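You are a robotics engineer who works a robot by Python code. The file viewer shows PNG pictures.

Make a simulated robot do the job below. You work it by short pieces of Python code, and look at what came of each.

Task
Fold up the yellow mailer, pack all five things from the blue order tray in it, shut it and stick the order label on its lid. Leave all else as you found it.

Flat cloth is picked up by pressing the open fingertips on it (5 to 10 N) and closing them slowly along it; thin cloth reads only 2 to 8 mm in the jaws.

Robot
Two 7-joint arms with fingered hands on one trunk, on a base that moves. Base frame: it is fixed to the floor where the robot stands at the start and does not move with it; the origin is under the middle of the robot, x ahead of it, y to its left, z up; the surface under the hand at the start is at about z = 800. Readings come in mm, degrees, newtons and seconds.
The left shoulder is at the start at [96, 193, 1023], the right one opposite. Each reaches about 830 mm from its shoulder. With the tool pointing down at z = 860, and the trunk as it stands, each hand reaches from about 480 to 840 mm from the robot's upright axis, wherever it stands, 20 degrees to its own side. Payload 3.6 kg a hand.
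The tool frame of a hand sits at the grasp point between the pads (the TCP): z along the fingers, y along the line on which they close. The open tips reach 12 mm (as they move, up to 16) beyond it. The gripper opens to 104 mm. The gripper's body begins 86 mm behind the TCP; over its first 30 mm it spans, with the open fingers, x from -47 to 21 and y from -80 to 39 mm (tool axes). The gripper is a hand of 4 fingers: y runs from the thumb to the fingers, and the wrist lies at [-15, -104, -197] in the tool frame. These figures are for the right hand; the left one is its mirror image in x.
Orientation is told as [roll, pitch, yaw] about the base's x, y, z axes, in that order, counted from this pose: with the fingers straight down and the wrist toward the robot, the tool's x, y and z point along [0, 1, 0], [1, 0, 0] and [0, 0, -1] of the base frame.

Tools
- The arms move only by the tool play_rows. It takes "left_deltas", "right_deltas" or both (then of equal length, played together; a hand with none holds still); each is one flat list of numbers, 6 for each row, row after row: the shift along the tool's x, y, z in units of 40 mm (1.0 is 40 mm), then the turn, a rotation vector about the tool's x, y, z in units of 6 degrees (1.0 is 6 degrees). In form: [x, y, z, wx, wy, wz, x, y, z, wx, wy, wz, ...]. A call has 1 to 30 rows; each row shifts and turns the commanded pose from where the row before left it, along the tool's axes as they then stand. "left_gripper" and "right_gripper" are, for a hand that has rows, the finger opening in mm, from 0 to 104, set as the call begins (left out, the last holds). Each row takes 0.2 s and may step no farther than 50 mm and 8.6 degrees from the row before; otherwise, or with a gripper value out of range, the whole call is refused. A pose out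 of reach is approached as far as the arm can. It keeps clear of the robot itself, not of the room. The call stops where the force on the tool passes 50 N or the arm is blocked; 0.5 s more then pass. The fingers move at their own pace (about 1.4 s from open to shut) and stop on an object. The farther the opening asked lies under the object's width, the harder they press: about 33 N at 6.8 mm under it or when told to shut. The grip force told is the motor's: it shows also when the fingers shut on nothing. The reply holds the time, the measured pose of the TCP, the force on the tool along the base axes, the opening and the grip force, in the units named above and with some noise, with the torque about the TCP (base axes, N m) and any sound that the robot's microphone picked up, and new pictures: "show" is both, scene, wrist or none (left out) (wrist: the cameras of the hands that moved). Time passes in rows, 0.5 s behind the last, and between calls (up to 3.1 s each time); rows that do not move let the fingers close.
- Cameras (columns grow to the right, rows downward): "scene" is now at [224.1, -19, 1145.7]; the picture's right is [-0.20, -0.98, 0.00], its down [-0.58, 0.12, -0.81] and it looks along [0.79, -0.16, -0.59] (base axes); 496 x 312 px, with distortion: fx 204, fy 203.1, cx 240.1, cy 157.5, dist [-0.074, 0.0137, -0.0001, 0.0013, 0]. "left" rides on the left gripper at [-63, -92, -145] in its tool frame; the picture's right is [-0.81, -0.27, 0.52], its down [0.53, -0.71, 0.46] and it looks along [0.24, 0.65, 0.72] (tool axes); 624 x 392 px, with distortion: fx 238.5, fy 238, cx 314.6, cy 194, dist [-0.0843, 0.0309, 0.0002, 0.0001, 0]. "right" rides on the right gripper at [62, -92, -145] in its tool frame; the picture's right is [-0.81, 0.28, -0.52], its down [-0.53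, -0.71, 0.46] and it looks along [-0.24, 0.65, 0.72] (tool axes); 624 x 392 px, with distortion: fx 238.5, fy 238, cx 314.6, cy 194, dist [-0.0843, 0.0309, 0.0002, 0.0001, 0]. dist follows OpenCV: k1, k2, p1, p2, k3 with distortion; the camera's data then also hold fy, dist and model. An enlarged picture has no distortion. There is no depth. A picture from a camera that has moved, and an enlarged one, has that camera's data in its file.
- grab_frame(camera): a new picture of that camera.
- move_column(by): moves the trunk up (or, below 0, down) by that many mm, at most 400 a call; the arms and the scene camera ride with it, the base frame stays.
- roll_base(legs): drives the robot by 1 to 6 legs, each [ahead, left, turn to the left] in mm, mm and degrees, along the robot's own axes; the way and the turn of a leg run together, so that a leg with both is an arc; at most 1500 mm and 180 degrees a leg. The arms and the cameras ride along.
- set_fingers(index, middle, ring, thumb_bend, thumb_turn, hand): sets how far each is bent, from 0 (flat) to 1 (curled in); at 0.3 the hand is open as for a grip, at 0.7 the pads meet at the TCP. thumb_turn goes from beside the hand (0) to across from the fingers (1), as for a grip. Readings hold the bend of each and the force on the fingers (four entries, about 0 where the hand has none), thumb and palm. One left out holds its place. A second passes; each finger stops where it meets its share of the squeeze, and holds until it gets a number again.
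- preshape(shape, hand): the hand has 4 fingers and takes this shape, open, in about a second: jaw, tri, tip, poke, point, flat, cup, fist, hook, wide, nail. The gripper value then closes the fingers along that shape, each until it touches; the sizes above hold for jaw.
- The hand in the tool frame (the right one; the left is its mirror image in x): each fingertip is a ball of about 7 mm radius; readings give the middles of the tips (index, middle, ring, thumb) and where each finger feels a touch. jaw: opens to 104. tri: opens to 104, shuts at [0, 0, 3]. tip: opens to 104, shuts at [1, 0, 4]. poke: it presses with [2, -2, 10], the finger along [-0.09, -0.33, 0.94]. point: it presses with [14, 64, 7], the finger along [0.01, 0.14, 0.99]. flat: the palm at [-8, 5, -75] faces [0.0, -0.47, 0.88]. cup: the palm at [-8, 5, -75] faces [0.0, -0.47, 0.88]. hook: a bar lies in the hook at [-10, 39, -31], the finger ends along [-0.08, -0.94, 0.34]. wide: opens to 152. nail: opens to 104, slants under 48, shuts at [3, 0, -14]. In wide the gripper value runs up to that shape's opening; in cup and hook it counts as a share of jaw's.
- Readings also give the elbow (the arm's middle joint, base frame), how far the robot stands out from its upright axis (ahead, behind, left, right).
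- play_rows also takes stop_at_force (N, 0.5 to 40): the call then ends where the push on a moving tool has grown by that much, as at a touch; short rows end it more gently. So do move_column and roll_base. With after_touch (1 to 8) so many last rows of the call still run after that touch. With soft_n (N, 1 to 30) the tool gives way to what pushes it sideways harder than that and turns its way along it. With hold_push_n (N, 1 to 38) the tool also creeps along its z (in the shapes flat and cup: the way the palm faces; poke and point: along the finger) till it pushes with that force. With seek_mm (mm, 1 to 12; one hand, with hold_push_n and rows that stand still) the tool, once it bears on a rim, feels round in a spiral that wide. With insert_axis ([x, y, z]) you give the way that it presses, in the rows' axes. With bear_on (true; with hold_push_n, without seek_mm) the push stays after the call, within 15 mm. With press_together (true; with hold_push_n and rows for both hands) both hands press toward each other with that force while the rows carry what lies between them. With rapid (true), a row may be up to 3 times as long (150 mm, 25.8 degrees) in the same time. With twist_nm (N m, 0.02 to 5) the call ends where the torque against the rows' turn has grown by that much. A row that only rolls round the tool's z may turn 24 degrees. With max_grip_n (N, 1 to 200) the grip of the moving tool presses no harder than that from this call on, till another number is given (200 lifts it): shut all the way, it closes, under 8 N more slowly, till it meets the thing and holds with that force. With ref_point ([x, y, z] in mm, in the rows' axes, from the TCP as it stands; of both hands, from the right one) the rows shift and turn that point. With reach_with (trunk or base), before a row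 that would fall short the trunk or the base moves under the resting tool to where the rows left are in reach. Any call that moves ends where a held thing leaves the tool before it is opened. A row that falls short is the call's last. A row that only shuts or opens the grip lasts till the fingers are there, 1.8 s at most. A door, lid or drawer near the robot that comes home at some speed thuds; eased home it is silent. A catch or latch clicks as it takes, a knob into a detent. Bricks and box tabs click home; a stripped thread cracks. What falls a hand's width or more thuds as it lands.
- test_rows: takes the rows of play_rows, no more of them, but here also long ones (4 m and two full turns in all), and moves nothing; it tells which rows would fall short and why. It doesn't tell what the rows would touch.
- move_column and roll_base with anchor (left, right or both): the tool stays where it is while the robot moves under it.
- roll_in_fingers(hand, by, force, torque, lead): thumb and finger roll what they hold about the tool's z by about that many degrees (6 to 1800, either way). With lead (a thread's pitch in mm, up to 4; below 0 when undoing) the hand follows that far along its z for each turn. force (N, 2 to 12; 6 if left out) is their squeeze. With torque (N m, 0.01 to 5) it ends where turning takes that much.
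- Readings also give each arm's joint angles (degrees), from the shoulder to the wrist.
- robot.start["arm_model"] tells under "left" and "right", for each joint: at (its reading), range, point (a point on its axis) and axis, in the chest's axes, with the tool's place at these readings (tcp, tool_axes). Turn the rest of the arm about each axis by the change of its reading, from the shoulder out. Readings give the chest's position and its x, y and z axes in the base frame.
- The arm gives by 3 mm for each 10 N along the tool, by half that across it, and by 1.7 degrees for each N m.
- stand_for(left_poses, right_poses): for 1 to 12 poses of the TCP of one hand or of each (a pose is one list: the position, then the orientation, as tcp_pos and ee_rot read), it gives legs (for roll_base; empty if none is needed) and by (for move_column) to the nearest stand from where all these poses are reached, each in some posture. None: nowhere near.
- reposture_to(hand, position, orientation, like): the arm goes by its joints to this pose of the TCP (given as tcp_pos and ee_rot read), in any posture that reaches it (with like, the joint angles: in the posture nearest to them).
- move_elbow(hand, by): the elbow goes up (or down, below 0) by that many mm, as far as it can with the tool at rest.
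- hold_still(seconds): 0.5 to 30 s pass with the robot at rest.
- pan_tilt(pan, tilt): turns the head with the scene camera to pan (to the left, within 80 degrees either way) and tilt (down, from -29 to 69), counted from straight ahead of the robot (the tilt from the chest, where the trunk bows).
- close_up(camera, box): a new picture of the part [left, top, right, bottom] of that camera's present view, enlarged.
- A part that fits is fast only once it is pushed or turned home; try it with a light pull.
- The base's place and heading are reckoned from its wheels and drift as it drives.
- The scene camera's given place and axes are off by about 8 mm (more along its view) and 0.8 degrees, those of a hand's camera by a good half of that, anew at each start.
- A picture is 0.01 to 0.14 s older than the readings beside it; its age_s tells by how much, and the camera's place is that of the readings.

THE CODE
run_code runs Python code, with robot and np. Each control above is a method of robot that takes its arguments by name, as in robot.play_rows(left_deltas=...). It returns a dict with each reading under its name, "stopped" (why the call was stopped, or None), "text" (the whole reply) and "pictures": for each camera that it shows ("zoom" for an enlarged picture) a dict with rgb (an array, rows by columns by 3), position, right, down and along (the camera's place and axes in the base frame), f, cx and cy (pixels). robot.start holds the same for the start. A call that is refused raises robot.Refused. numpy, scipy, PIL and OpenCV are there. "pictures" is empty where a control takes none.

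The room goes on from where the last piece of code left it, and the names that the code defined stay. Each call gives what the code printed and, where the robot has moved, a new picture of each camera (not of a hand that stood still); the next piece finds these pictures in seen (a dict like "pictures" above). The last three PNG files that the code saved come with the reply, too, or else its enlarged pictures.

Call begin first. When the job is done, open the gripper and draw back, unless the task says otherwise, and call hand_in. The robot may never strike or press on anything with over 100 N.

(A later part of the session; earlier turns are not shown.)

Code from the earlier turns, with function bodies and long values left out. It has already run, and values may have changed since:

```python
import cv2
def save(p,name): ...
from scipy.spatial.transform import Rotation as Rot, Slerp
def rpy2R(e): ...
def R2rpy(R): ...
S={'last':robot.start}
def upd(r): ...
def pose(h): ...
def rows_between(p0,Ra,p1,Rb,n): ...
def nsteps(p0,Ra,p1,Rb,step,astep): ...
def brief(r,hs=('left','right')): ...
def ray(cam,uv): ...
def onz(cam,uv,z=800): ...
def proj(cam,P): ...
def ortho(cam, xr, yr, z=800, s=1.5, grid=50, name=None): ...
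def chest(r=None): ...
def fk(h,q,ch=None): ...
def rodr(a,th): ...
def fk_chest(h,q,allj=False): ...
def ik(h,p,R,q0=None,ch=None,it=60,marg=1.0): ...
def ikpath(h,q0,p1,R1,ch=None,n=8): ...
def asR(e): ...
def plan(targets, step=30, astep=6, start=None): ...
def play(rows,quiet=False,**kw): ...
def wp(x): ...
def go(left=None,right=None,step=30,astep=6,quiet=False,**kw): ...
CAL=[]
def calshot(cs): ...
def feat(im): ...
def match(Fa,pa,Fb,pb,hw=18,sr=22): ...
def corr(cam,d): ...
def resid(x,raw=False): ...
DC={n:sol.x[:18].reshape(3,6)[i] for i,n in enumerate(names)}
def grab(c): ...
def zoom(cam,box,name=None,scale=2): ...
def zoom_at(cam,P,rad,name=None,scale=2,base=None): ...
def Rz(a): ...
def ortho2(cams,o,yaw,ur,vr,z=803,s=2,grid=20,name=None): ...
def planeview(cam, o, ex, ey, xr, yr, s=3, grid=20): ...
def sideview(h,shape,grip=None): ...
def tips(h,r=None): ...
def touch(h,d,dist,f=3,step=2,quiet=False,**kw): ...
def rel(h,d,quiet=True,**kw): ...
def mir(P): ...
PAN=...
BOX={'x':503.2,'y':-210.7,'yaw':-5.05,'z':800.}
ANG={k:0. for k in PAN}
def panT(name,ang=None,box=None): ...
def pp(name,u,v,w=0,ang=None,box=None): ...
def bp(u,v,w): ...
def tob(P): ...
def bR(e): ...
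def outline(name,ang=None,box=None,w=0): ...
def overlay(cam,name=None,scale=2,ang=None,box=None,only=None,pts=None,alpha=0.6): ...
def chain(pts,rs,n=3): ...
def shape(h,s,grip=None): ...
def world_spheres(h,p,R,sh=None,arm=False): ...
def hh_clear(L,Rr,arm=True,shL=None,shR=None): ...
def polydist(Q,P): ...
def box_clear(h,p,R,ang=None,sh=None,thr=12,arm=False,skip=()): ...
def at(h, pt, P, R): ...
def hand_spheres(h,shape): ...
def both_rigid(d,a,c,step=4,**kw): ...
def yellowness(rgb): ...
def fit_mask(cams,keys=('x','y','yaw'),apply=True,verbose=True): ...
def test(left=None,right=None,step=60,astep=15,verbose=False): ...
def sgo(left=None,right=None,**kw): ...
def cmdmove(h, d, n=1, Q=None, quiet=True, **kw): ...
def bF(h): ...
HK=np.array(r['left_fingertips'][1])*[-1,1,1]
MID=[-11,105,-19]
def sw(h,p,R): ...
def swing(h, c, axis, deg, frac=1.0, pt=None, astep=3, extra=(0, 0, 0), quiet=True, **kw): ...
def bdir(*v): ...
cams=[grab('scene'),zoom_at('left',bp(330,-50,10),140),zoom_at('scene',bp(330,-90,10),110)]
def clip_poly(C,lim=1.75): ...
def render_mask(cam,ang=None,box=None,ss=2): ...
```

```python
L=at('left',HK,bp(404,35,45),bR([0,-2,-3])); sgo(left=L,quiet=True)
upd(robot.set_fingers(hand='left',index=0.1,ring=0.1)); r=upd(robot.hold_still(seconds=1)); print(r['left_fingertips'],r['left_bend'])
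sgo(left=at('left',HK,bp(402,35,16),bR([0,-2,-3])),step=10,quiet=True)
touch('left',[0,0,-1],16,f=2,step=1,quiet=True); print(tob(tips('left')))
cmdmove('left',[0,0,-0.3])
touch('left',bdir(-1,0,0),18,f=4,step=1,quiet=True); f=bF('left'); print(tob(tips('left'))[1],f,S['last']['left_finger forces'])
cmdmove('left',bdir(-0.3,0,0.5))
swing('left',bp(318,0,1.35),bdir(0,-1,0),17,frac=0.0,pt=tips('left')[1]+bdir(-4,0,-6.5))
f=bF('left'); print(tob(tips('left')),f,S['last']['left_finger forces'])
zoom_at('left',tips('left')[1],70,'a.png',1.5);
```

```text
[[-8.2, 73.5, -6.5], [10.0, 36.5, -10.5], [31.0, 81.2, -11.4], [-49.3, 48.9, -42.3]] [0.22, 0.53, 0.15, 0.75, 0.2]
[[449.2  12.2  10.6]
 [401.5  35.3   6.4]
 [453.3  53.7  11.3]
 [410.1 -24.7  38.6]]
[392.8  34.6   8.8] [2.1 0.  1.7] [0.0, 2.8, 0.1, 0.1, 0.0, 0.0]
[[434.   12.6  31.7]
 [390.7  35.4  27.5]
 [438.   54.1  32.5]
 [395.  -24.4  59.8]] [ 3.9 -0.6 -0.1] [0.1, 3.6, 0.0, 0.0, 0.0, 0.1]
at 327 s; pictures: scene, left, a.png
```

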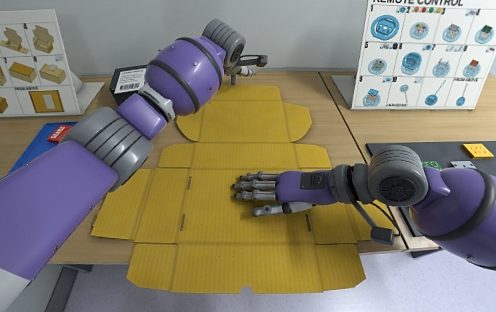

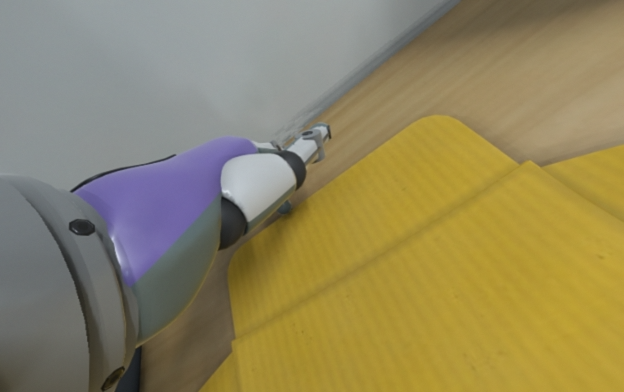

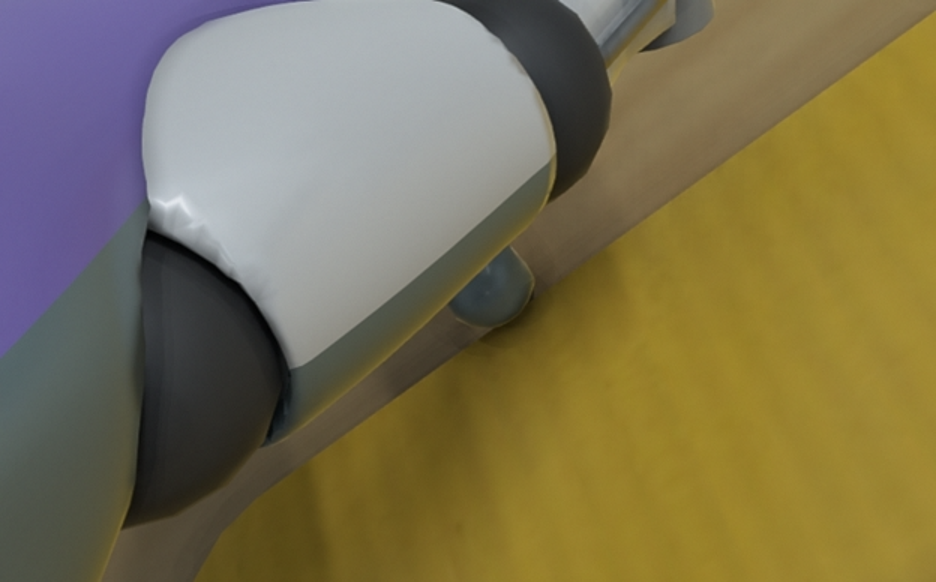

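```python
for b in (0.36,0.45,0.5):
    r=upd(robot.set_fingers(hand='left',index=b,ring=b-0.02)); print(b,r['left_fingertips'],r['left_finger forces'],r['left_force']); print(tob(tips('left'))[:3])
    if max(r['left_finger forces'][0],r['left_finger forces'][2])>1: break
zoom_at('left',tips('left')[1],70,'a.png',1.5);
```

```text
0.36 [[-6.4, 51.8, 3.7], [10.2, 40.6, -10.3], [26.4, 55.2, 1.0], [-49.3, 48.9, -42.3]] [0.0, 3.4, 0.0, 0.1, 0.0, 0.0] [3.5, -0.9, 0.0]
[[401.5  18.2  13.9]
 [390.7  35.4  27.5]
 [406.4  50.8  16.7]]
0.45 [[-5.9, 39.8, 2.2], [9.8, 39.2, -10.3], [28.3, 44.2, -0.3], [-49.3, 48.9, -42.3]] [6.3, 3.0, 0.0, 0.0, 0.1, 0.1] [8.4, -1.4, -0.7]
[[391.4  19.5  13.4]
 [391.1  35.3  25.8]
 [397.3  53.5  16. ]]
at 330 s; pictures: scene, a.png
```

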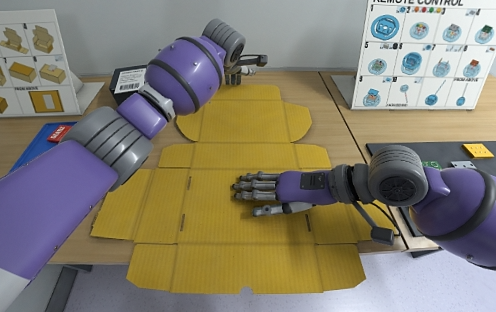

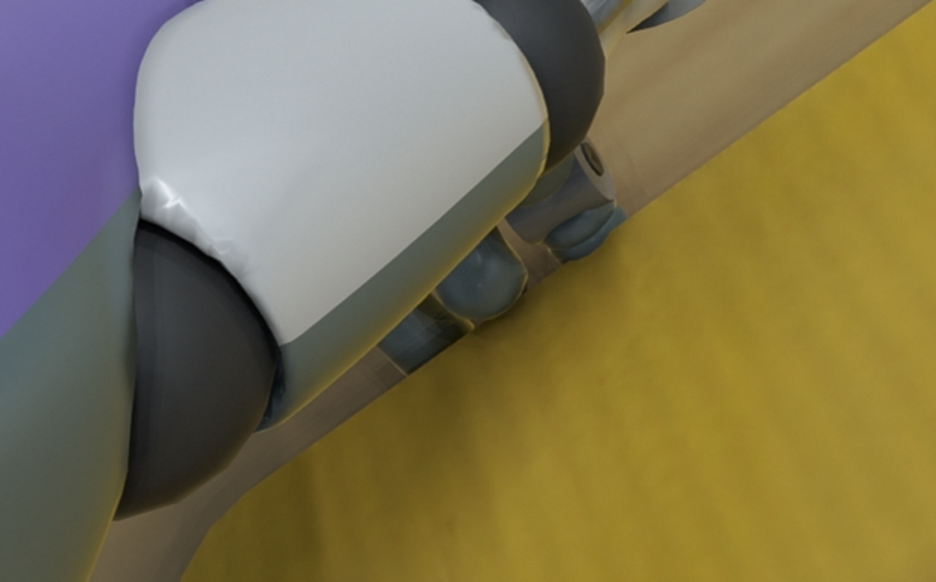

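```python
r=upd(robot.set_fingers(hand='left',middle=0.3)); print(r['left_finger forces'],r['left_force'])
for d in ([-3,0,5],[-4,0,6],[-6,0,7]):
    cmdmove('left',bdir(*d),n=2); f=bF('left'); print(tob(tips('left'))[0],f,S['last']['left_finger forces'],S['last']['right_mean force'])
cams=[grab('scene'),zoom_at('left',bp(330,-50,10),140),zoom_at('scene',bp(260,-90,10),160)]
ANG['tuck']=30; fit_mask(cams,keys=('back','lid','tuck'))
overlay(cams[1],'a.png',1.5); overlay(cams[2],'b.png');
```

```text
[5.6, 0.0, 0.0, 0.0, 0.0, 0.0] [5.9, -0.2, 0.9]
[390.   18.4  18.6] [ 9.5 -0.1  0.5] [9.1, 0.1, 0.0, 0.1, 0.0, 0.1] [-2.61, 0.64, 19.0]
[383.6  21.7  25.3] [ 9.2 -0.1  0.5] [8.7, 0.0, 0.1, 0.0, 0.0, 0.0] [-4.17, -0.32, 19.5]
[380.4  21.8  33.3] [10.9 -2.1  1.1] [11.4, 0.1, 0.0, 0.0, 0.0, 0.1] [-6.75, -1.1, 19.94]
{'back': -5.8, 'lid': 19.4, 'tuck': -2.8} cost 4343
at 335 s; pictures: scene, left, a.png, b.png
```

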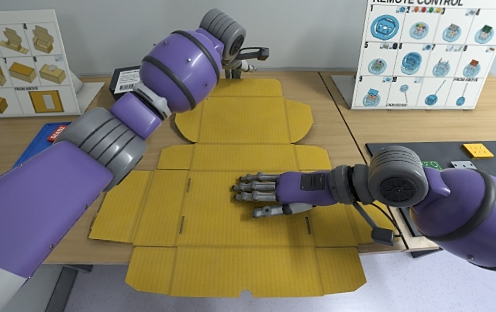

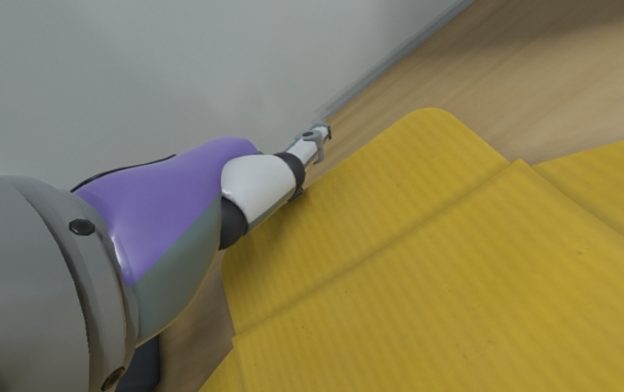

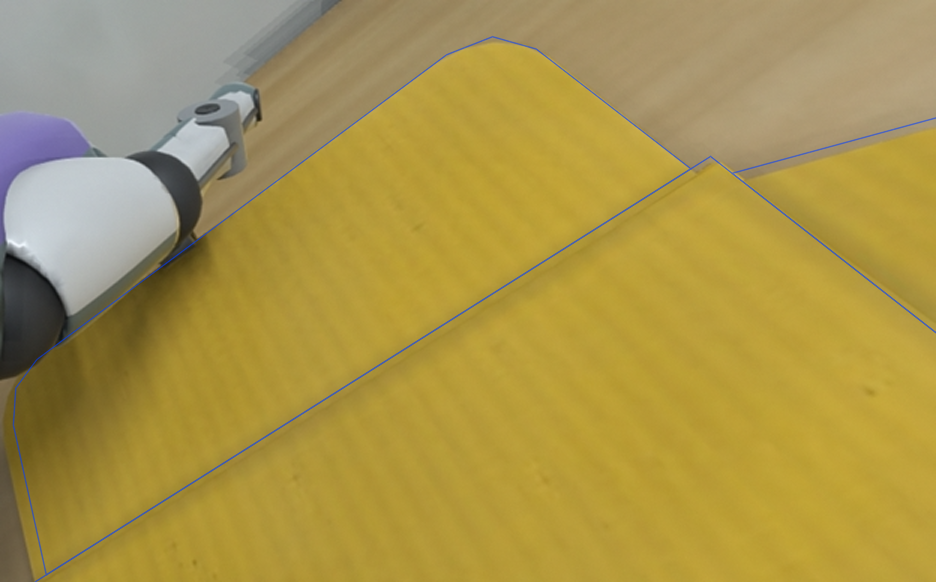

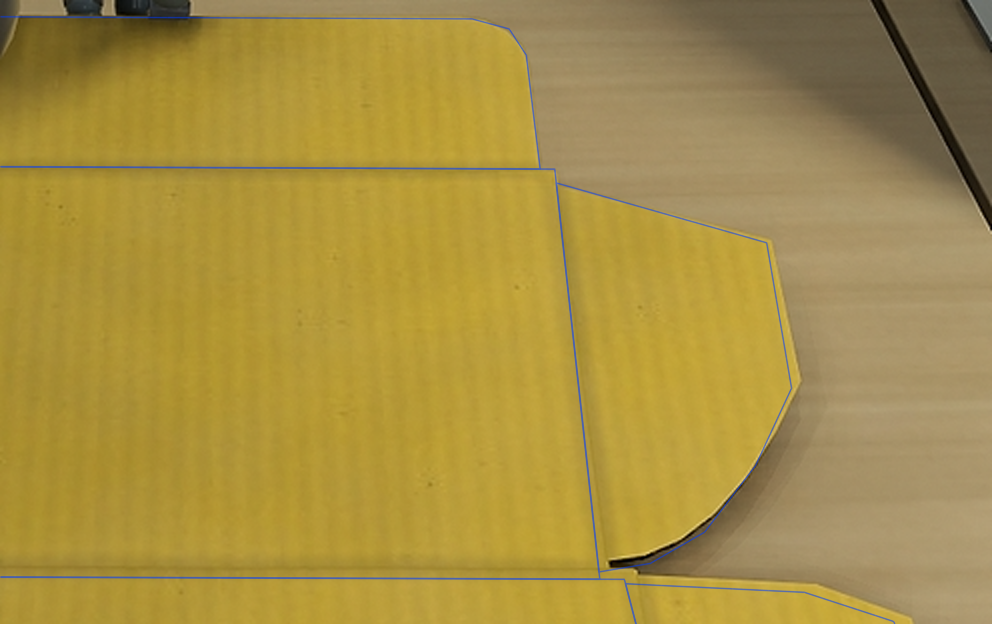

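```python
ANG.update(back=1,lid=8,tuck=3); fit_mask(cams,keys=('x','y','yaw','back','lid','tuck'))
def arc_fb(h,c,axis,tipi,dl,N,frac,gain=0.5,clipr=(-1.5,3)):
    global f
    t=tips(h)[tipi]; rv=t-c; rv-=axis*(rv@axis); r_=np.linalg.norm(rv); rad=rv/r_
    fr=(Rz(BOX['yaw'])@f)@rad
    swing(h,c,axis,np.degrees(dl/r_),frac=frac,pt=t,extra=rad*np.clip((fr-N)*gain,*clipr),astep=2)
    f=bF(h); t=tips(h)[tipi]; rv=tob(t)-tob(c); print(tob(t),'r %.1f'%np.hypot(rv[0],rv[2]),'F',f,'Fr %.1f'%fr,S['last'][h+'_finger forces'][:3])
for i in range(7): arc_fb('left',bp(81.3,0,1.35),bdir(0,-1,0),0,10 if i<3 else 15,4,0.0,gain=0.45)
cams=[grab('scene'),grab('left'),grab('right')]
ANG.update(back=12,lid=12,tuck=3); fit_mask(cams,keys=('x','y','yaw','back','lid','tuck'))
overlay(cams[0],'a.png');overlay(cams[2],'b.png',1.5);
```

```text
{'x': 440.2, 'y': -191.8, 'yaw': 0.7, 'back': 2.0, 'lid': 8.9, 'tuck': -0.2} cost 1334
[384.5  19.4  41.2] r 305.8 F [ 9.7 -2.3  1.2] Fr 10.9 [9.5, 0.1, 0.0]
[380.9  18.5  51.3] r 303.8 F [ 6.9 -2.2  1. ] Fr 9.8 [7.0, 0.0, 0.1]
[380.   21.1  61.7] r 304.8 F [ 5.4 -2.1  0.8] Fr 6.9 [5.8, 0.0, 0.1]
[376.   19.2  76.5] r 304.1 F [ 4.3 -2.2  0.6] Fr 5.5 [4.4, 0.1, 0.1]
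[370.   20.9  88.5] r 301.6 F [ 3.8 -1.2  0.5] Fr 4.3 [4.1, 0.1, 0.0]
[365.4  20.5 102.1] r 301.5 F [ 4.  -0.9  0.6] Fr 3.7 [4.0, 0.1, 0.1]
[358.4  18.8 116.4] r 300.1 F [ 2.8 -0.6  0.3] Fr 4.0 [2.8, 0.0, 0.0]
{'x': 439.6, 'y': -191.3, 'yaw': 0.6, 'back': 10.8, 'lid': 18.9, 'tuck': 1.7} cost 9384
at 344 s; pictures: scene, right, left, a.png, b.png
```

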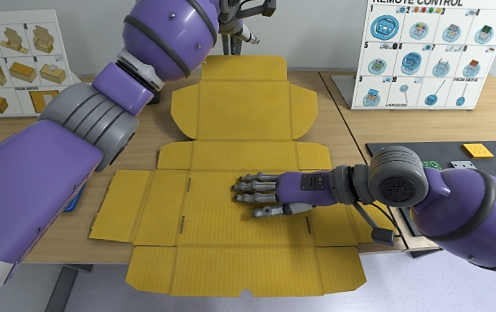

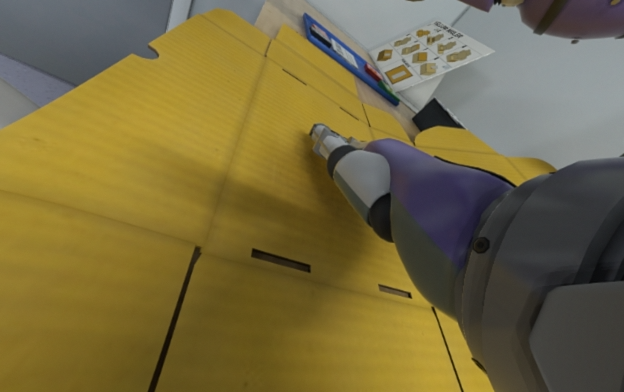

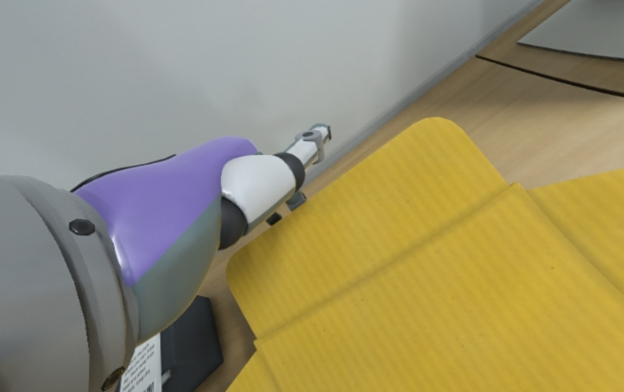

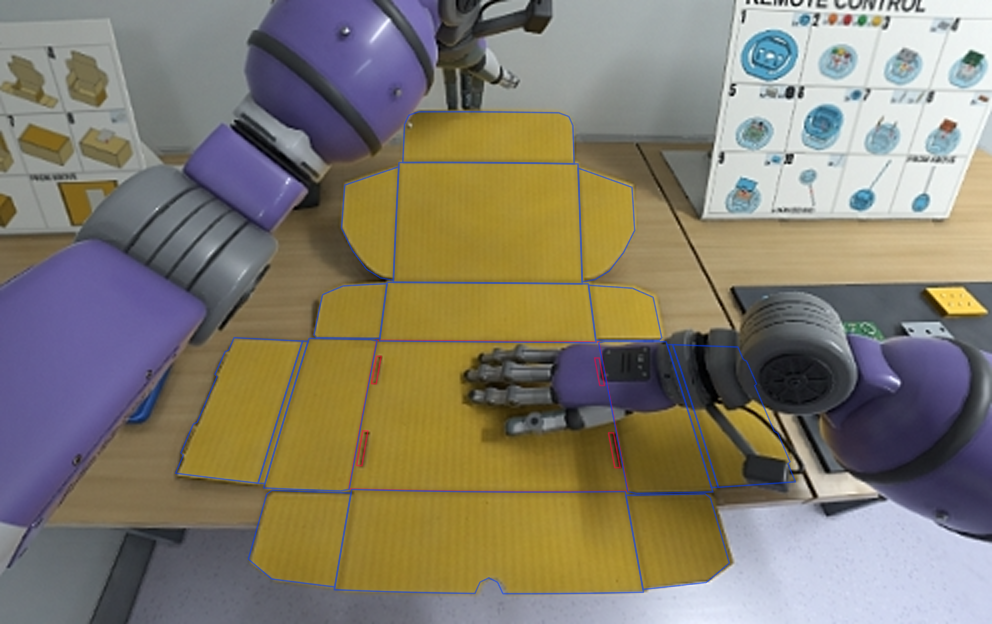

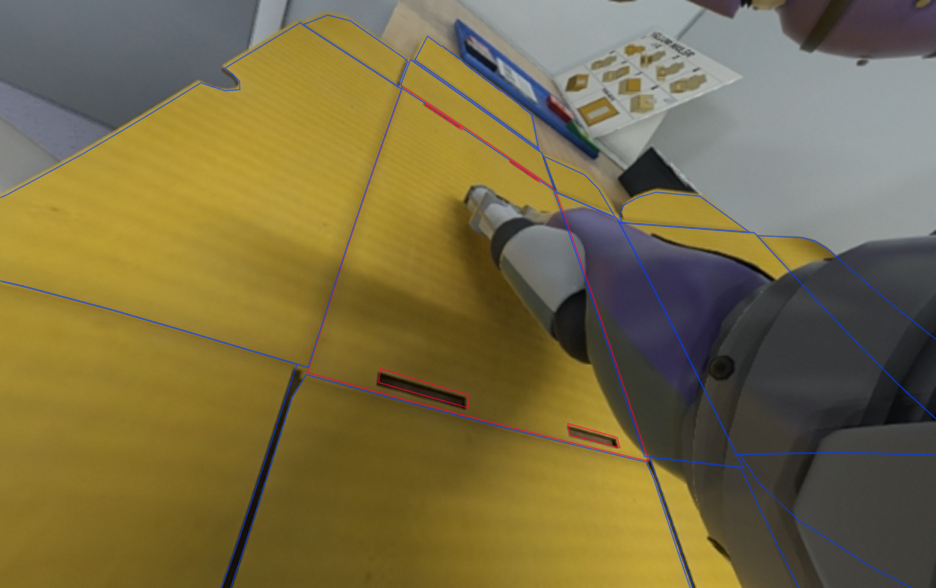

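```python
t0=tips('left')[0].copy()
for b in np.arange(0.47,0.70,0.025):
    r=upd(robot.set_fingers(hand='left',index=float(b),middle=float(b-0.03),ring=float(b-0.03))); f1=np.array(r['left_force'])
    t=tips('left')[0]; t0=t0+bdir(-0.9,0,1.2)
    cmdmove('left',(t0-t)*[1,0,1],n=1); f=bF('left'); print(round(b,3),S['last']['left_fingertips'][0],tob(tips('left'))[0],f1,f,S['last']['left_finger forces'][:3])
    if np.linalg.norm(f)<0.35: break
cams=[grab('scene'),grab('left'),grab('right')]
fit_mask(cams,keys=('back','lid','tuck'))
zoom_at('left',tips('left')[1],70,'a.png',1.5);
```

```text
0.47 [-6.6, 38.6, 6.6] [361.1  15.7 116.5] [3.7 2.2 0.9] [3.6 1.5 0.8] [6.0, 0.1, 0.0]
0.495 [0.9, 31.2, 2.4] [351.6  23.1 120.3] [ 4.3 -2.5  0.9] [ 2.5 -1.5  0.4] [2.4, 0.0, 0.0]
0.52 [-1.6, 34.4, 2.8] [355.1  20.6 119.3] [ 0.2  0.8 -0.5] [ 5.8 -0.3  2.3] [7.1, 0.0, 0.1]
0.545 [-6.8, 21.2, 2.8] [346.1  16.  119.5] [7.5 2.1 2.4] [ 1.6  1.2 -0.1] [1.4, 0.1, 0.0]
0.57 [-6.4, 24.9, 3.4] [353.5  16.2 120.4] [ 4.6 -0.4  1.1] [ 1.3  0.3 -0.3] [1.5, 0.0, 0.0]
0.595 [-7.3, 25.1, 5.2] [354.   15.2 121.9] [0.8 0.8 0. ] [ 1.1  0.1 -0.3] [1.9, 0.0, 0.1]
0.62 [-3.1, 28.8, 4.6] [356.5  18.6 123.7] [-0.3 -0.9 -0.8] [ 1.  -0.2 -0.4] [0.0, 0.0, 0.7]
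0.645 [-5.8, 27.1, 6.1] [350.1  16.3 127.4] [-0.4  0.1 -1.3] [ 1.4  0.1 -0.5] [0.0, 0.0, 1.2]
0.67 [-5.6, 25.6, 6.8] [364.5  17.3 126.6] [ 0.9  0.7 -1. ] [ 0.4 -0.1 -0.9] [0.0, 0.1, 0.9]
0.695 [-5.0, 3.2, 3.8] [348.7  20.4 127.1] [ 0.3 -0.8 -0.2] [ 3.7 -0.1  1.2] [3.4, 0.0, 0.1]
{'back': 8.3, 'lid': 25.0, 'tuck': 3.8} cost 9430
at 369 s; pictures: scene, left, a.png
```

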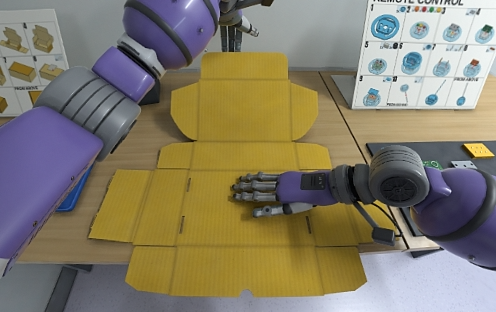

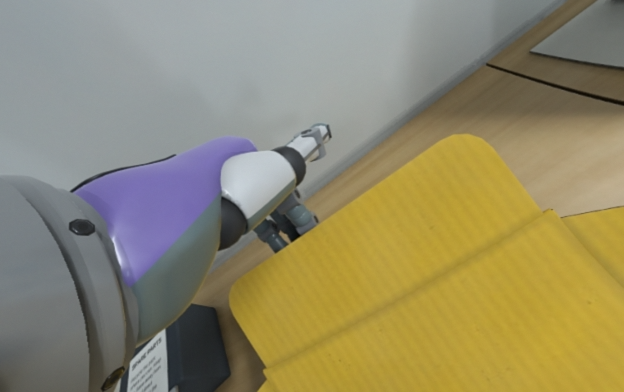

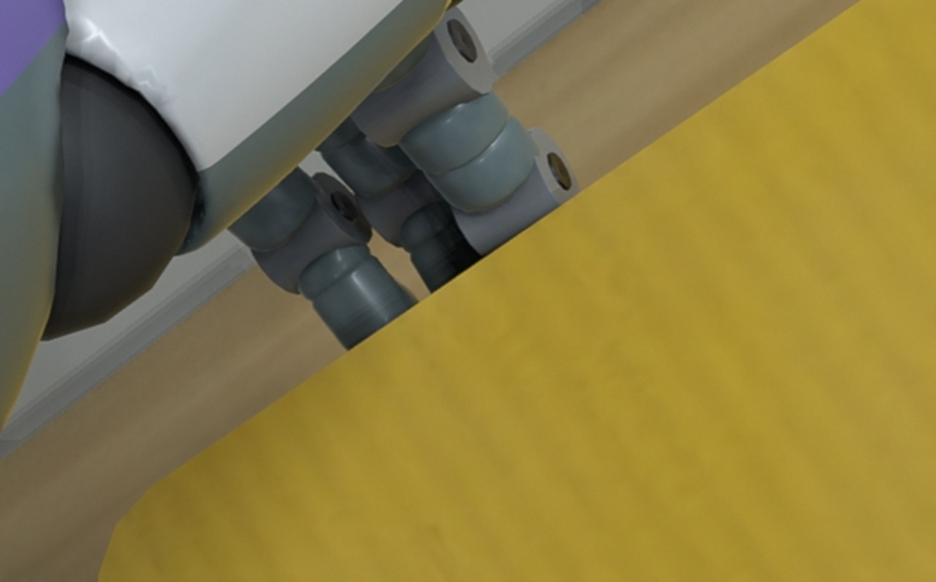

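```python
for i in range(5): arc_fb('left',bp(81.3,0,1.35),bdir(0,-1,0),0,12 if i<2 else 22,1.0,0.0,gain=0.8,clipr=(-1.5,2))
cams=[grab('scene'),grab('left'),grab('right')]
ANG.update(back=25,lid=22); fit_mask(cams,keys=('back','lid','tuck'))
overlay(cams[2],'b.png',1.5)
zoom_at('left',tips('left')[1],70,'a.png',1.5); print(S['last']['left_joint angles'])
```

```text
[342.6  19.1 138.5] r 295.1 F [ 1.6 -0.3  0.3] Fr 3.8 [1.7, 0.0, 0.0]
[335.7  19.9 150. ] r 294.6 F [ 0.3 -0.4 -0.4] Fr 1.5 [0.9, 0.0, 0.0]
[323.9  19.1 167.3] r 293.9 F [ 0.6  0.3 -0.7] Fr 0.0 [0.8, 0.0, 0.0]
[311.3  19.  184.5] r 294.0 F [ 0.4 -0.1 -0.6] Fr 0.1 [0.9, 0.0, 0.1]
[294.7  18.5 203.2] r 293.8 F [ 0.6  0.  -0.8] Fr -0.1 [0.8, 0.1, 0.1]
{'back': 21.8, 'lid': 29.9, 'tuck': 3.3} cost 9865
[112.1, 8.1, -46.8, 75.2, 34.9, -97.6, 39.8]
at 376 s; pictures: scene, left, b.png, a.png
```

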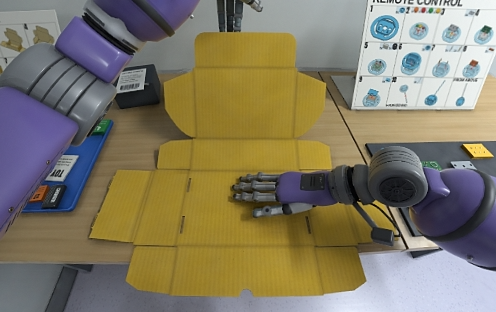

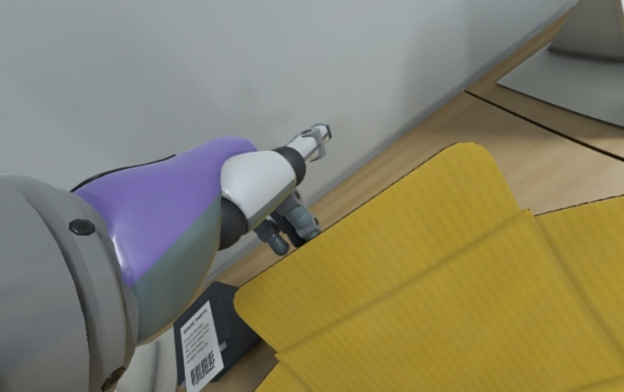

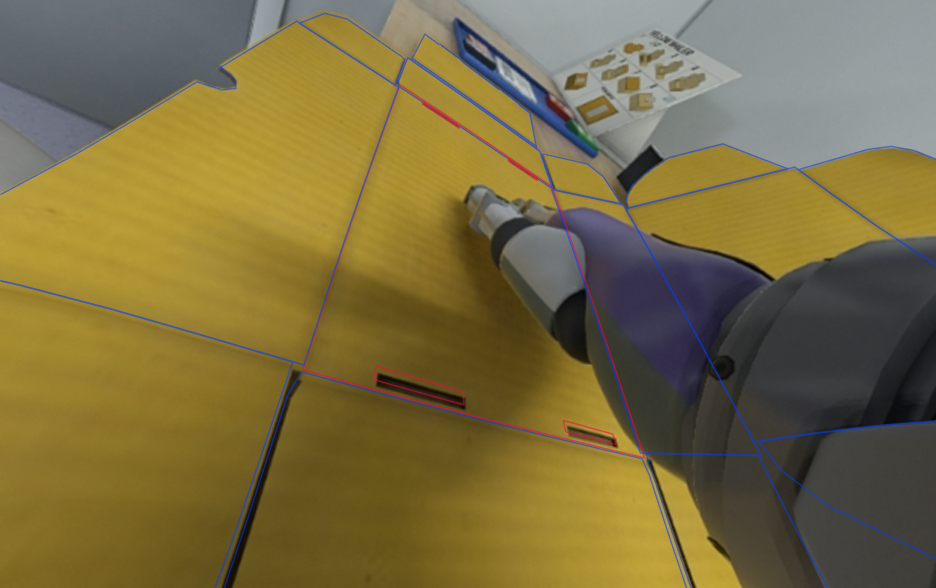

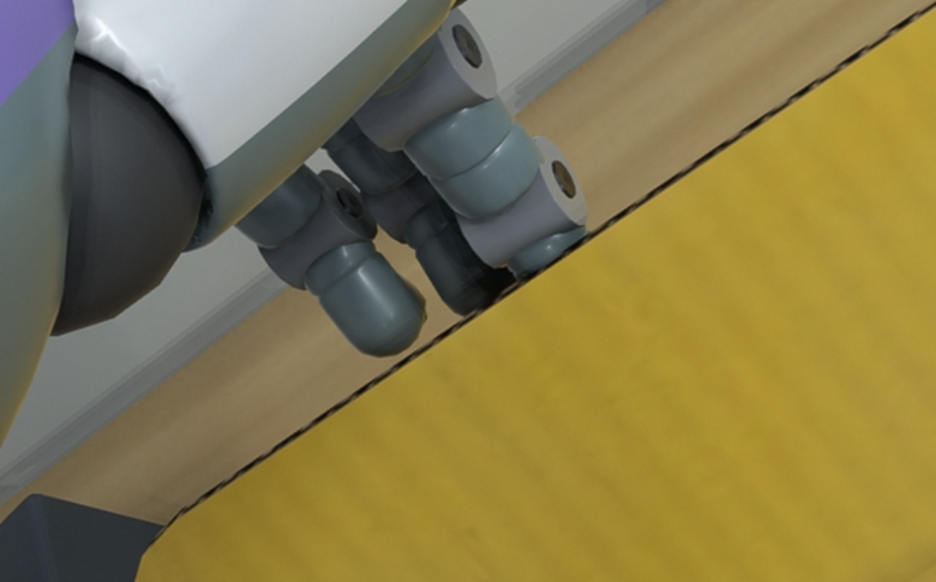

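```python
for i in range(4):
    swing('left',bp(81.3,0,1.35),bdir(0,-1,0),-5,frac=0,pt=tips('left')[0],astep=2,extra=bdir(1.0,0,0.5)); f=bF('left')
    cams=[grab('scene'),grab('left')]
    fit_mask(cams,keys=('back','lid','tuck'),verbose=False); print(tob(tips('left'))[0],f,S['last']['left_finger forces'][:3],{k:round(ANG[k],1) for k in('back','lid','tuck')})
    if max(S['last']['left_finger forces'][:3])<0.15: break
zoom_at('left',tips('left')[1],70,'a.png',1.5);
```

```text
[314.1  18.7 182.2] [ 1.  -0.2 -0.3] [1.0, 0.0, 0.0] {'back': np.float64(20.4), 'lid': np.float64(25.1), 'tuck': np.float64(5.4)}
[329.1  19.1 162.4] [1.1 0.3 0. ] [0.9, 0.1, 0.1] {'back': np.float64(14.2), 'lid': np.float64(27.0), 'tuck': np.float64(4.7)}
[343.8  17.5 141.6] [0.6 0.2 0.1] [0.8, 0.0, 0.0] {'back': np.float64(15.4), 'lid': np.float64(18.7), 'tuck': np.float64(6.9)}
[355.1  18.8 118.3] [1.3 0.1 0.1] [1.3, 0.0, 0.0] {'back': np.float64(11.1), 'lid': np.float64(18.3), 'tuck': np.float64(5.4)}
at 382 s; pictures: scene, left, a.png
```

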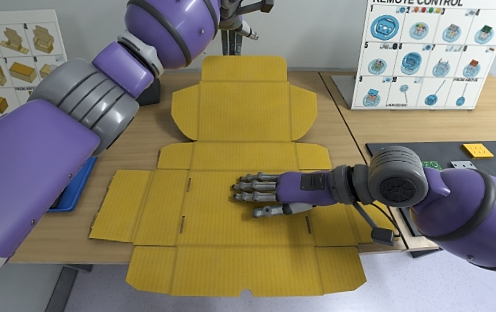

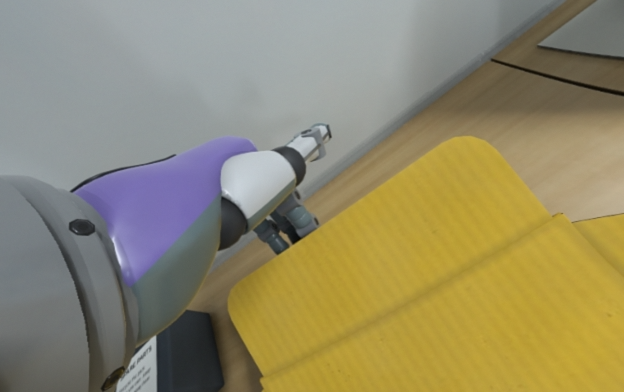

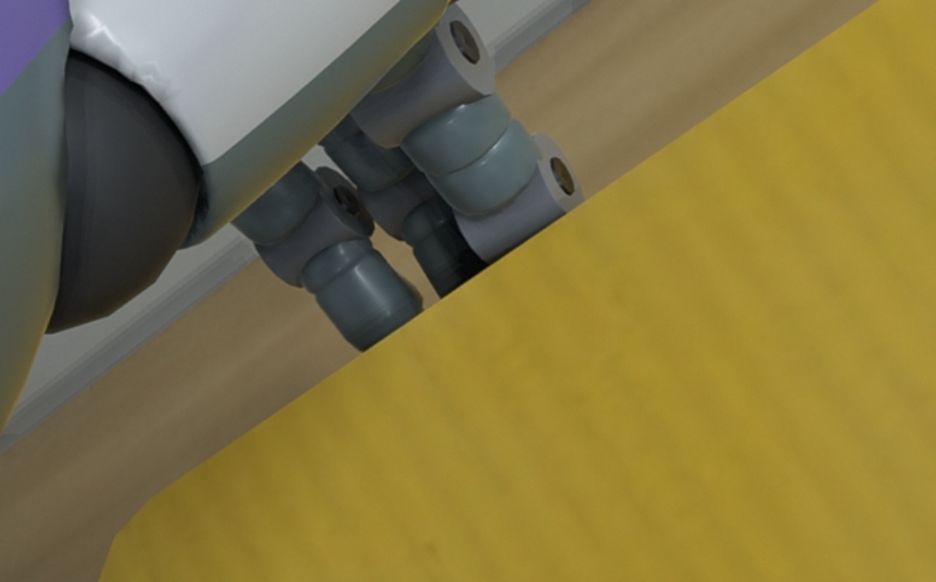

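```python
C=bp(81.3,0,1.35)
swing('left',C,bdir(0,-1,0),20,frac=0,pt=tips('left')[0],astep=2.5,extra=bdir(-4.5,0,-4.5)); f=bF('left'); print(tob(tips('left'))[0],f)
for i in range(4):
    swing('left',C,bdir(0,-1,0),9,frac=0.6,pt=tips('left')[0],astep=2.5,extra=bdir(-1.5,0,-3)); f=bF('left')
    cams=[grab('scene'),grab('left'),grab('right')]; ANG['back']+=8+(10 if i==0 else 0); ANG['lid']=max(ANG['lid'],28)
    fit_mask(cams,keys=('back','lid','tuck'),verbose=False); print(tob(tips('left'))[0],f,S['last']['left_finger forces'][:3],{k:round(float(ANG[k]),1) for k in('back','lid','tuck')},S['last']['left_joint angles'])
overlay(cams[2],'b.png',1.5);overlay(cams[1],'a.png',1.5);
```

```text
[294.4  18.8 199.3] [ 0.8 -0.5 -0.6]
[257.6  18.6 226. ] [ 0.5 -0.3 -0.3] [0.9, 0.1, 0.0] {'back': 26.4, 'lid': 35.8, 'tuck': 2.8} [114.0, 14.5, -52.2, 90.5, 38.4, -100.7, 49.5]
[220.4  19.4 249.1] [ 1.4 -0.5 -0.5] [1.1, 0.1, 0.0] {'back': 34.5, 'lid': 38.1, 'tuck': 4.1} [113.5, 16.8, -51.3, 103.4, 36.5, -106.5, 54.6]
[179.7  20.  265.2] [ 0.7 -0.3  0.7] [1.1, 0.0, 0.1] {'back': 38.8, 'lid': 43.4, 'tuck': 3.2} [118.4, 21.9, -57.4, 115.8, 40.3, -108.6, 65.4]
[135.5  19.3 274.6] [1.1 0.2 0.1] [0.9, 0.0, 0.0] {'back': 43.9, 'lid': 49.0, 'tuck': 3.0} [125.3, 24.9, -63.5, 127.1, 43.4, -111.4, 76.8]
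at 392 s; pictures: scene, left, b.png, a.png
```

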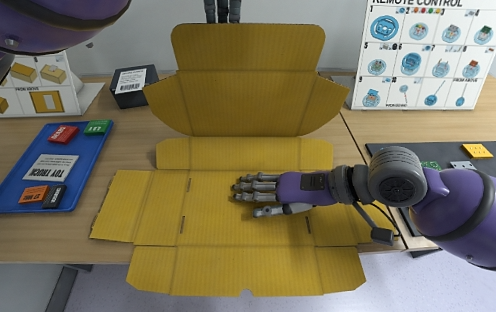

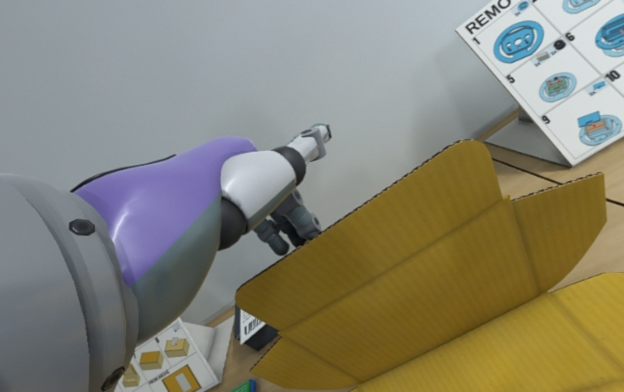

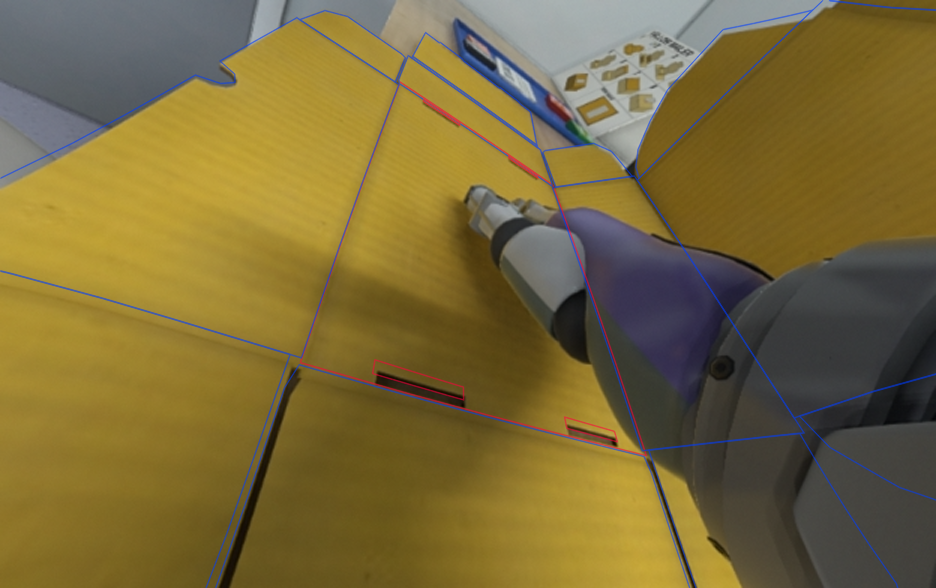

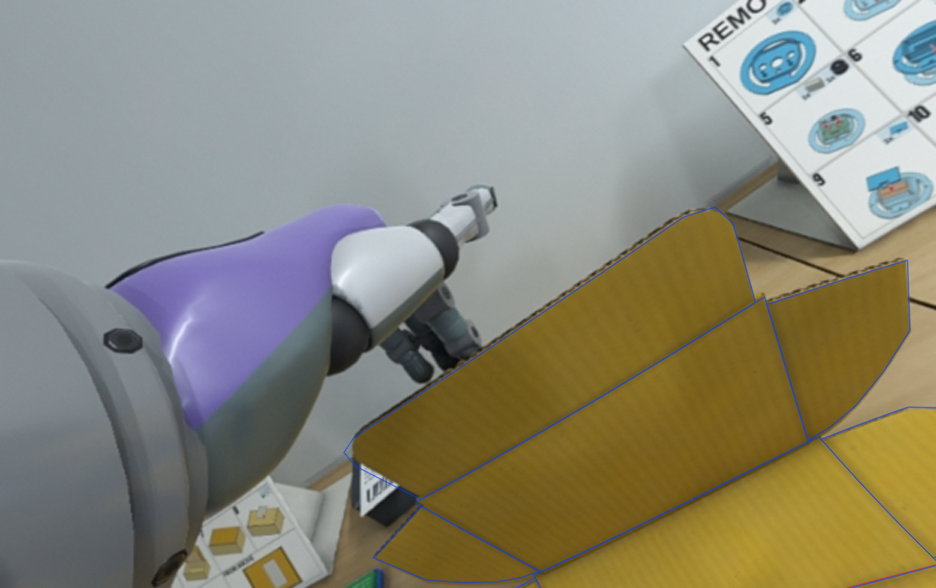

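```python
def fitp(keys,cams=None,verbose=True):
    cams=cams or [grab('scene'),grab('left'),grab('right')]; fit_mask(cams,keys=keys,verbose=verbose); return cams
for i in range(5):
    swing('left',C,bdir(0,-1,0),-9,frac=0.6,pt=tips('left')[0],astep=2.5,extra=bdir(2,0,2.5)); f=bF('left'); ANG['back']-=5; ANG['lid']-=4
    cams=fitp(('back','lid'),verbose=False); print(tob(tips('left'))[0],f,S['last']['left_finger forces'][:3],{k:round(float(ANG[k]),1) for k in('back','lid','tuck')})
    if max(S['last']['left_finger forces'][:3])<0.15: break
overlay(cams[1],'a.png',1.5);
```

```text
[180.   19.  263.7] [ 0.8 -0.   0.1] [0.8, 0.0, 0.0] {'back': 37.9, 'lid': 44.1, 'tuck': 3.0}
[220.6  20.4 246.5] [ 0.5 -0.   0.6] [0.6, 0.1, 0.0] {'back': 31.7, 'lid': 40.3, 'tuck': 3.0}
[258.9  18.9 224.1] [ 0.4 -0.1 -0.2] [0.5, 0.0, 0.0] {'back': 26.8, 'lid': 35.2, 'tuck': 3.0}
[292.7  18.6 198.7] [-0.  -0.4  0.1] [0.3, 0.0, 0.0] {'back': 23.1, 'lid': 29.1, 'tuck': 3.0}
[322.   18.3 165.5] [-0.   0.1 -0.1] [0.0, 0.1, 0.0] {'back': 19.8, 'lid': 26.0, 'tuck': 3.0}
at 400 s; pictures: scene, left, a.png
```

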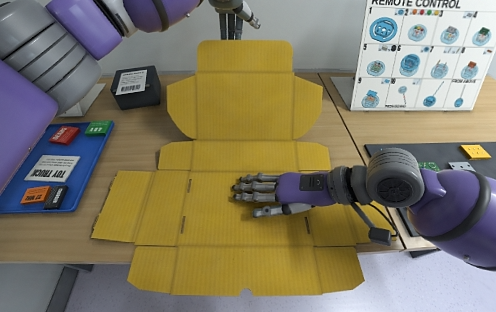

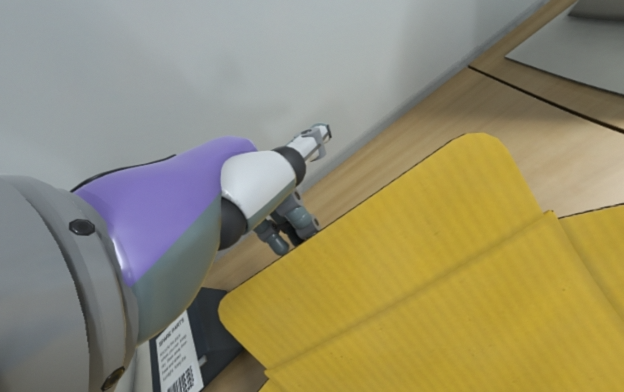

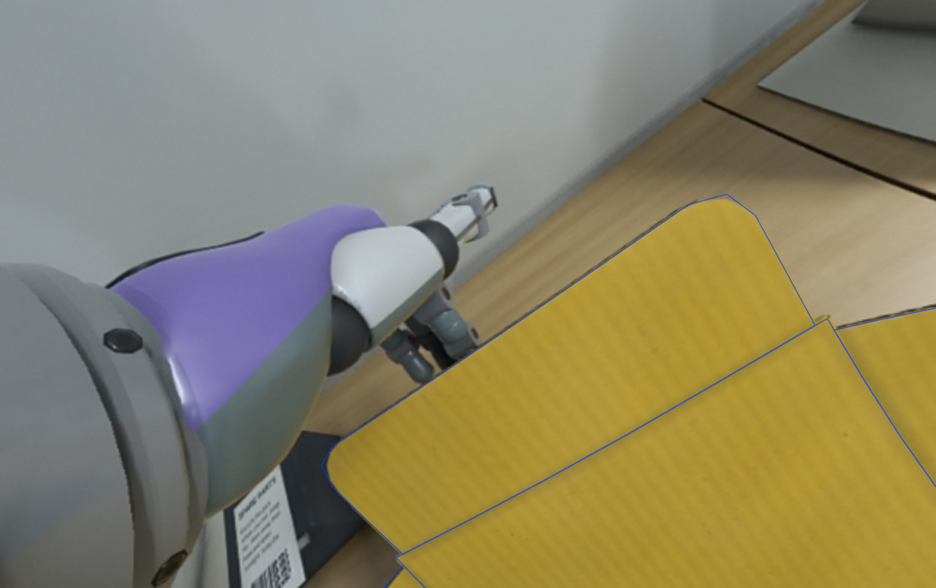

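```python
rel('left',bdir(15,0,0)); rel('left',[0,0,70]); 
sgo(left=([640,40,1060],[0,-10,-30]),right=(pose('right')[0]+[0,-30,90],None),quiet=True)
shape('left','jaw',50)
r=upd(robot.roll_base(legs=[[-90,0,0]])); print(r['robot x, y, heading'],r['left_fingertips'])
upd(robot.pan_tilt(pan=0,tilt=48))
ANG['tuck']=1.5; cams=[zoom_at('scene',bp(40,0,40),380),grab('left')]; fit_mask(cams,keys=('x','y','yaw','back','lid'))
overlay(cams[0],'a.png')
def cageR(psi,tilt=0,yaw=0):
    # left hand: fingers along -v, thumb up and toward the robot by psi
    z=np.array([0,-1.,0]); y=np.array([np.cos(np.radians(psi)),0,-np.sin(np.radians(psi))]); R=np.stack([np.cross(y,z),y,z],1)
    return Rz(BOX['yaw']+yaw)@Rot.from_euler('x',tilt,degrees=True).as_matrix()@R
RING=np.array(r['left_fingertips'][2])*[-1,1,1]
Rc=cageR(50,5,5); print(R2rpy(Rc))
for bk,ld in ((20,26),(45,35),(70,22),(92,0),(115,-22)):
    a={'back':bk,'lid':ld}; P=pp('lid',159.5+30,128,-9,a); L=at('left',RING,P,Rc)
    print(bk,ld,tob(P),sw('left',*L),box_clear('left',*L,ang=a,thr=10,arm=True))
```

```text
[-20.7, -190.1, 1.0] [[-5.7, 31.6, 3.8], [11.5, 31.9, 4.2], [27.9, 32.6, 0.3], [0.5, -32.4, 2.9]]
{'x': 438.4, 'y': -217.3, 'yaw': 1.3, 'back': 15.7, 'lid': 28.4} cost 1098
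[-82.2  49.7  12.3]
20 26 [182.1 128.   43.4] 480 [('lid', 'indextip', 7), ('lid', 'middletip', 6), ('lid', 'ringtip', 8), ('dustL', 'index', -2), ('dustL', 'indextip', 4), ('dustL', 'middle', 8), ('dustL', 'middletip', 2), ('dustL', 'ring', 3), ('dustL', 'ringtip', 1)]
45 35 [150.7 128.   84.6] 442 [('lid', 'ringtip', 8), ('dustL', 'ring', 1), ('dustL', 'ringtip', 2)]
70 22 [116.  128.  105.1] 405 [('lid', 'ringtip', 8), ('lid', 'thumbtip', 1), ('dustL', 'ring', 1), ('dustL', 'ringtip', 2), ('dustL', 'thumb', -1), ('dustL', 'thumbtip', 0)]
92 0 [ 86.5 128.  109.8] 376 [('lid', 'ringtip', 8), ('lid', 'thumbtip', 1), ('dustL', 'ring', 1), ('dustL', 'ringtip', 2), ('dustL', 'thumb', -1), ('dustL', 'thumbtip', 0)]
115 -22 [ 55.7 128.  102.7] 347 [('lid', 'ringtip', 8), ('lid', 'thumbtip', -1), ('dustL', 'ring', 1), ('dustL', 'ringtip', 2), ('dustL', 'thumb', -2), ('dustL', 'thumbtip', -1)]
at 410 s; pictures: scene, right, left, a.png
```

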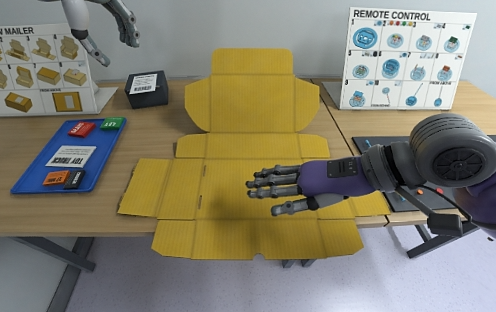

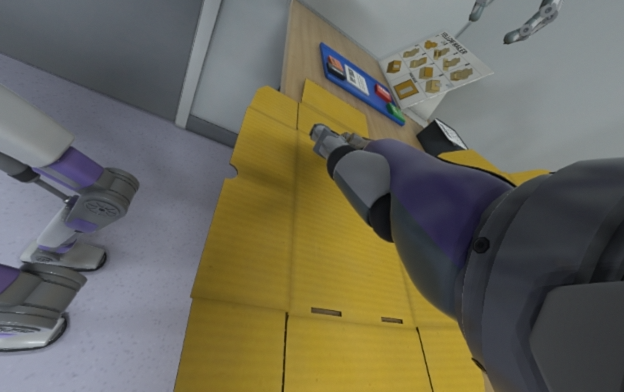

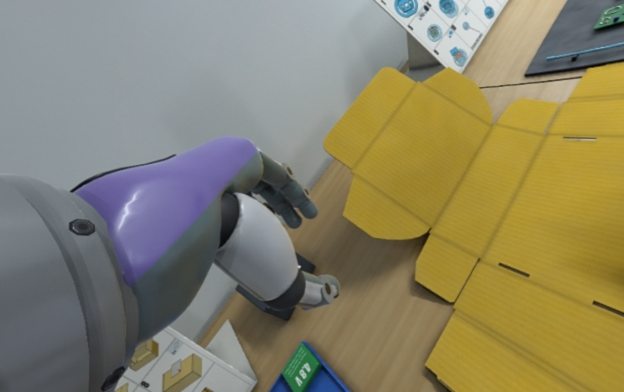

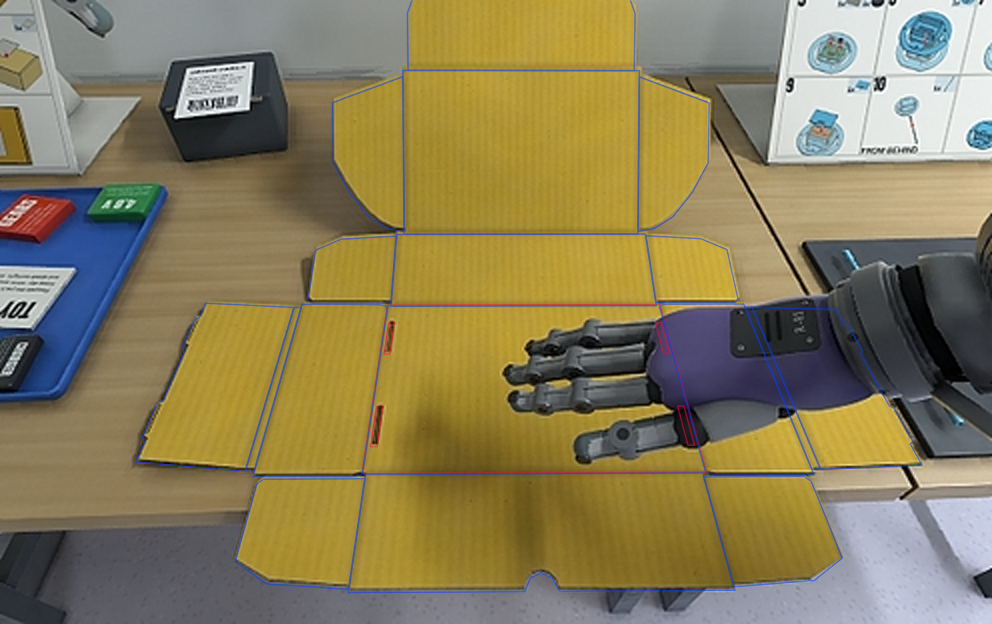

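```python
zz=zoom_at('scene',[560,-560,805],200)
old=corr(CAL[2][1],DC['scene'])
a=ortho(old,(330,700),(-760,-440),z=806,s=1.5); b=ortho(zz,(330,700),(-760,-440),z=806,s=1.5); save(np.hstack([a,b]),'a.png')
Rr=at('right',MID,bp(100,-222,14),bR([0,0,80])); print(box_clear('right',*Rr,thr=15))
sgo(right=[(Rr[0]+[0,0,70],Rr[1]),Rr],step=20,quiet=True); print(tob(tips('right')))
```

```text
[('innerR', 'indextip', 7), ('innerR', 'middletip', 13), ('table', 'middletip', 1)]
[[  76.1 -223.1   23.5]
 [ 100.6 -220.7   15.6]
 [ 118.9 -233.8   20.2]
 [  41.4 -260.3   43.6]]
at 415 s; pictures: scene, right, a.png
```

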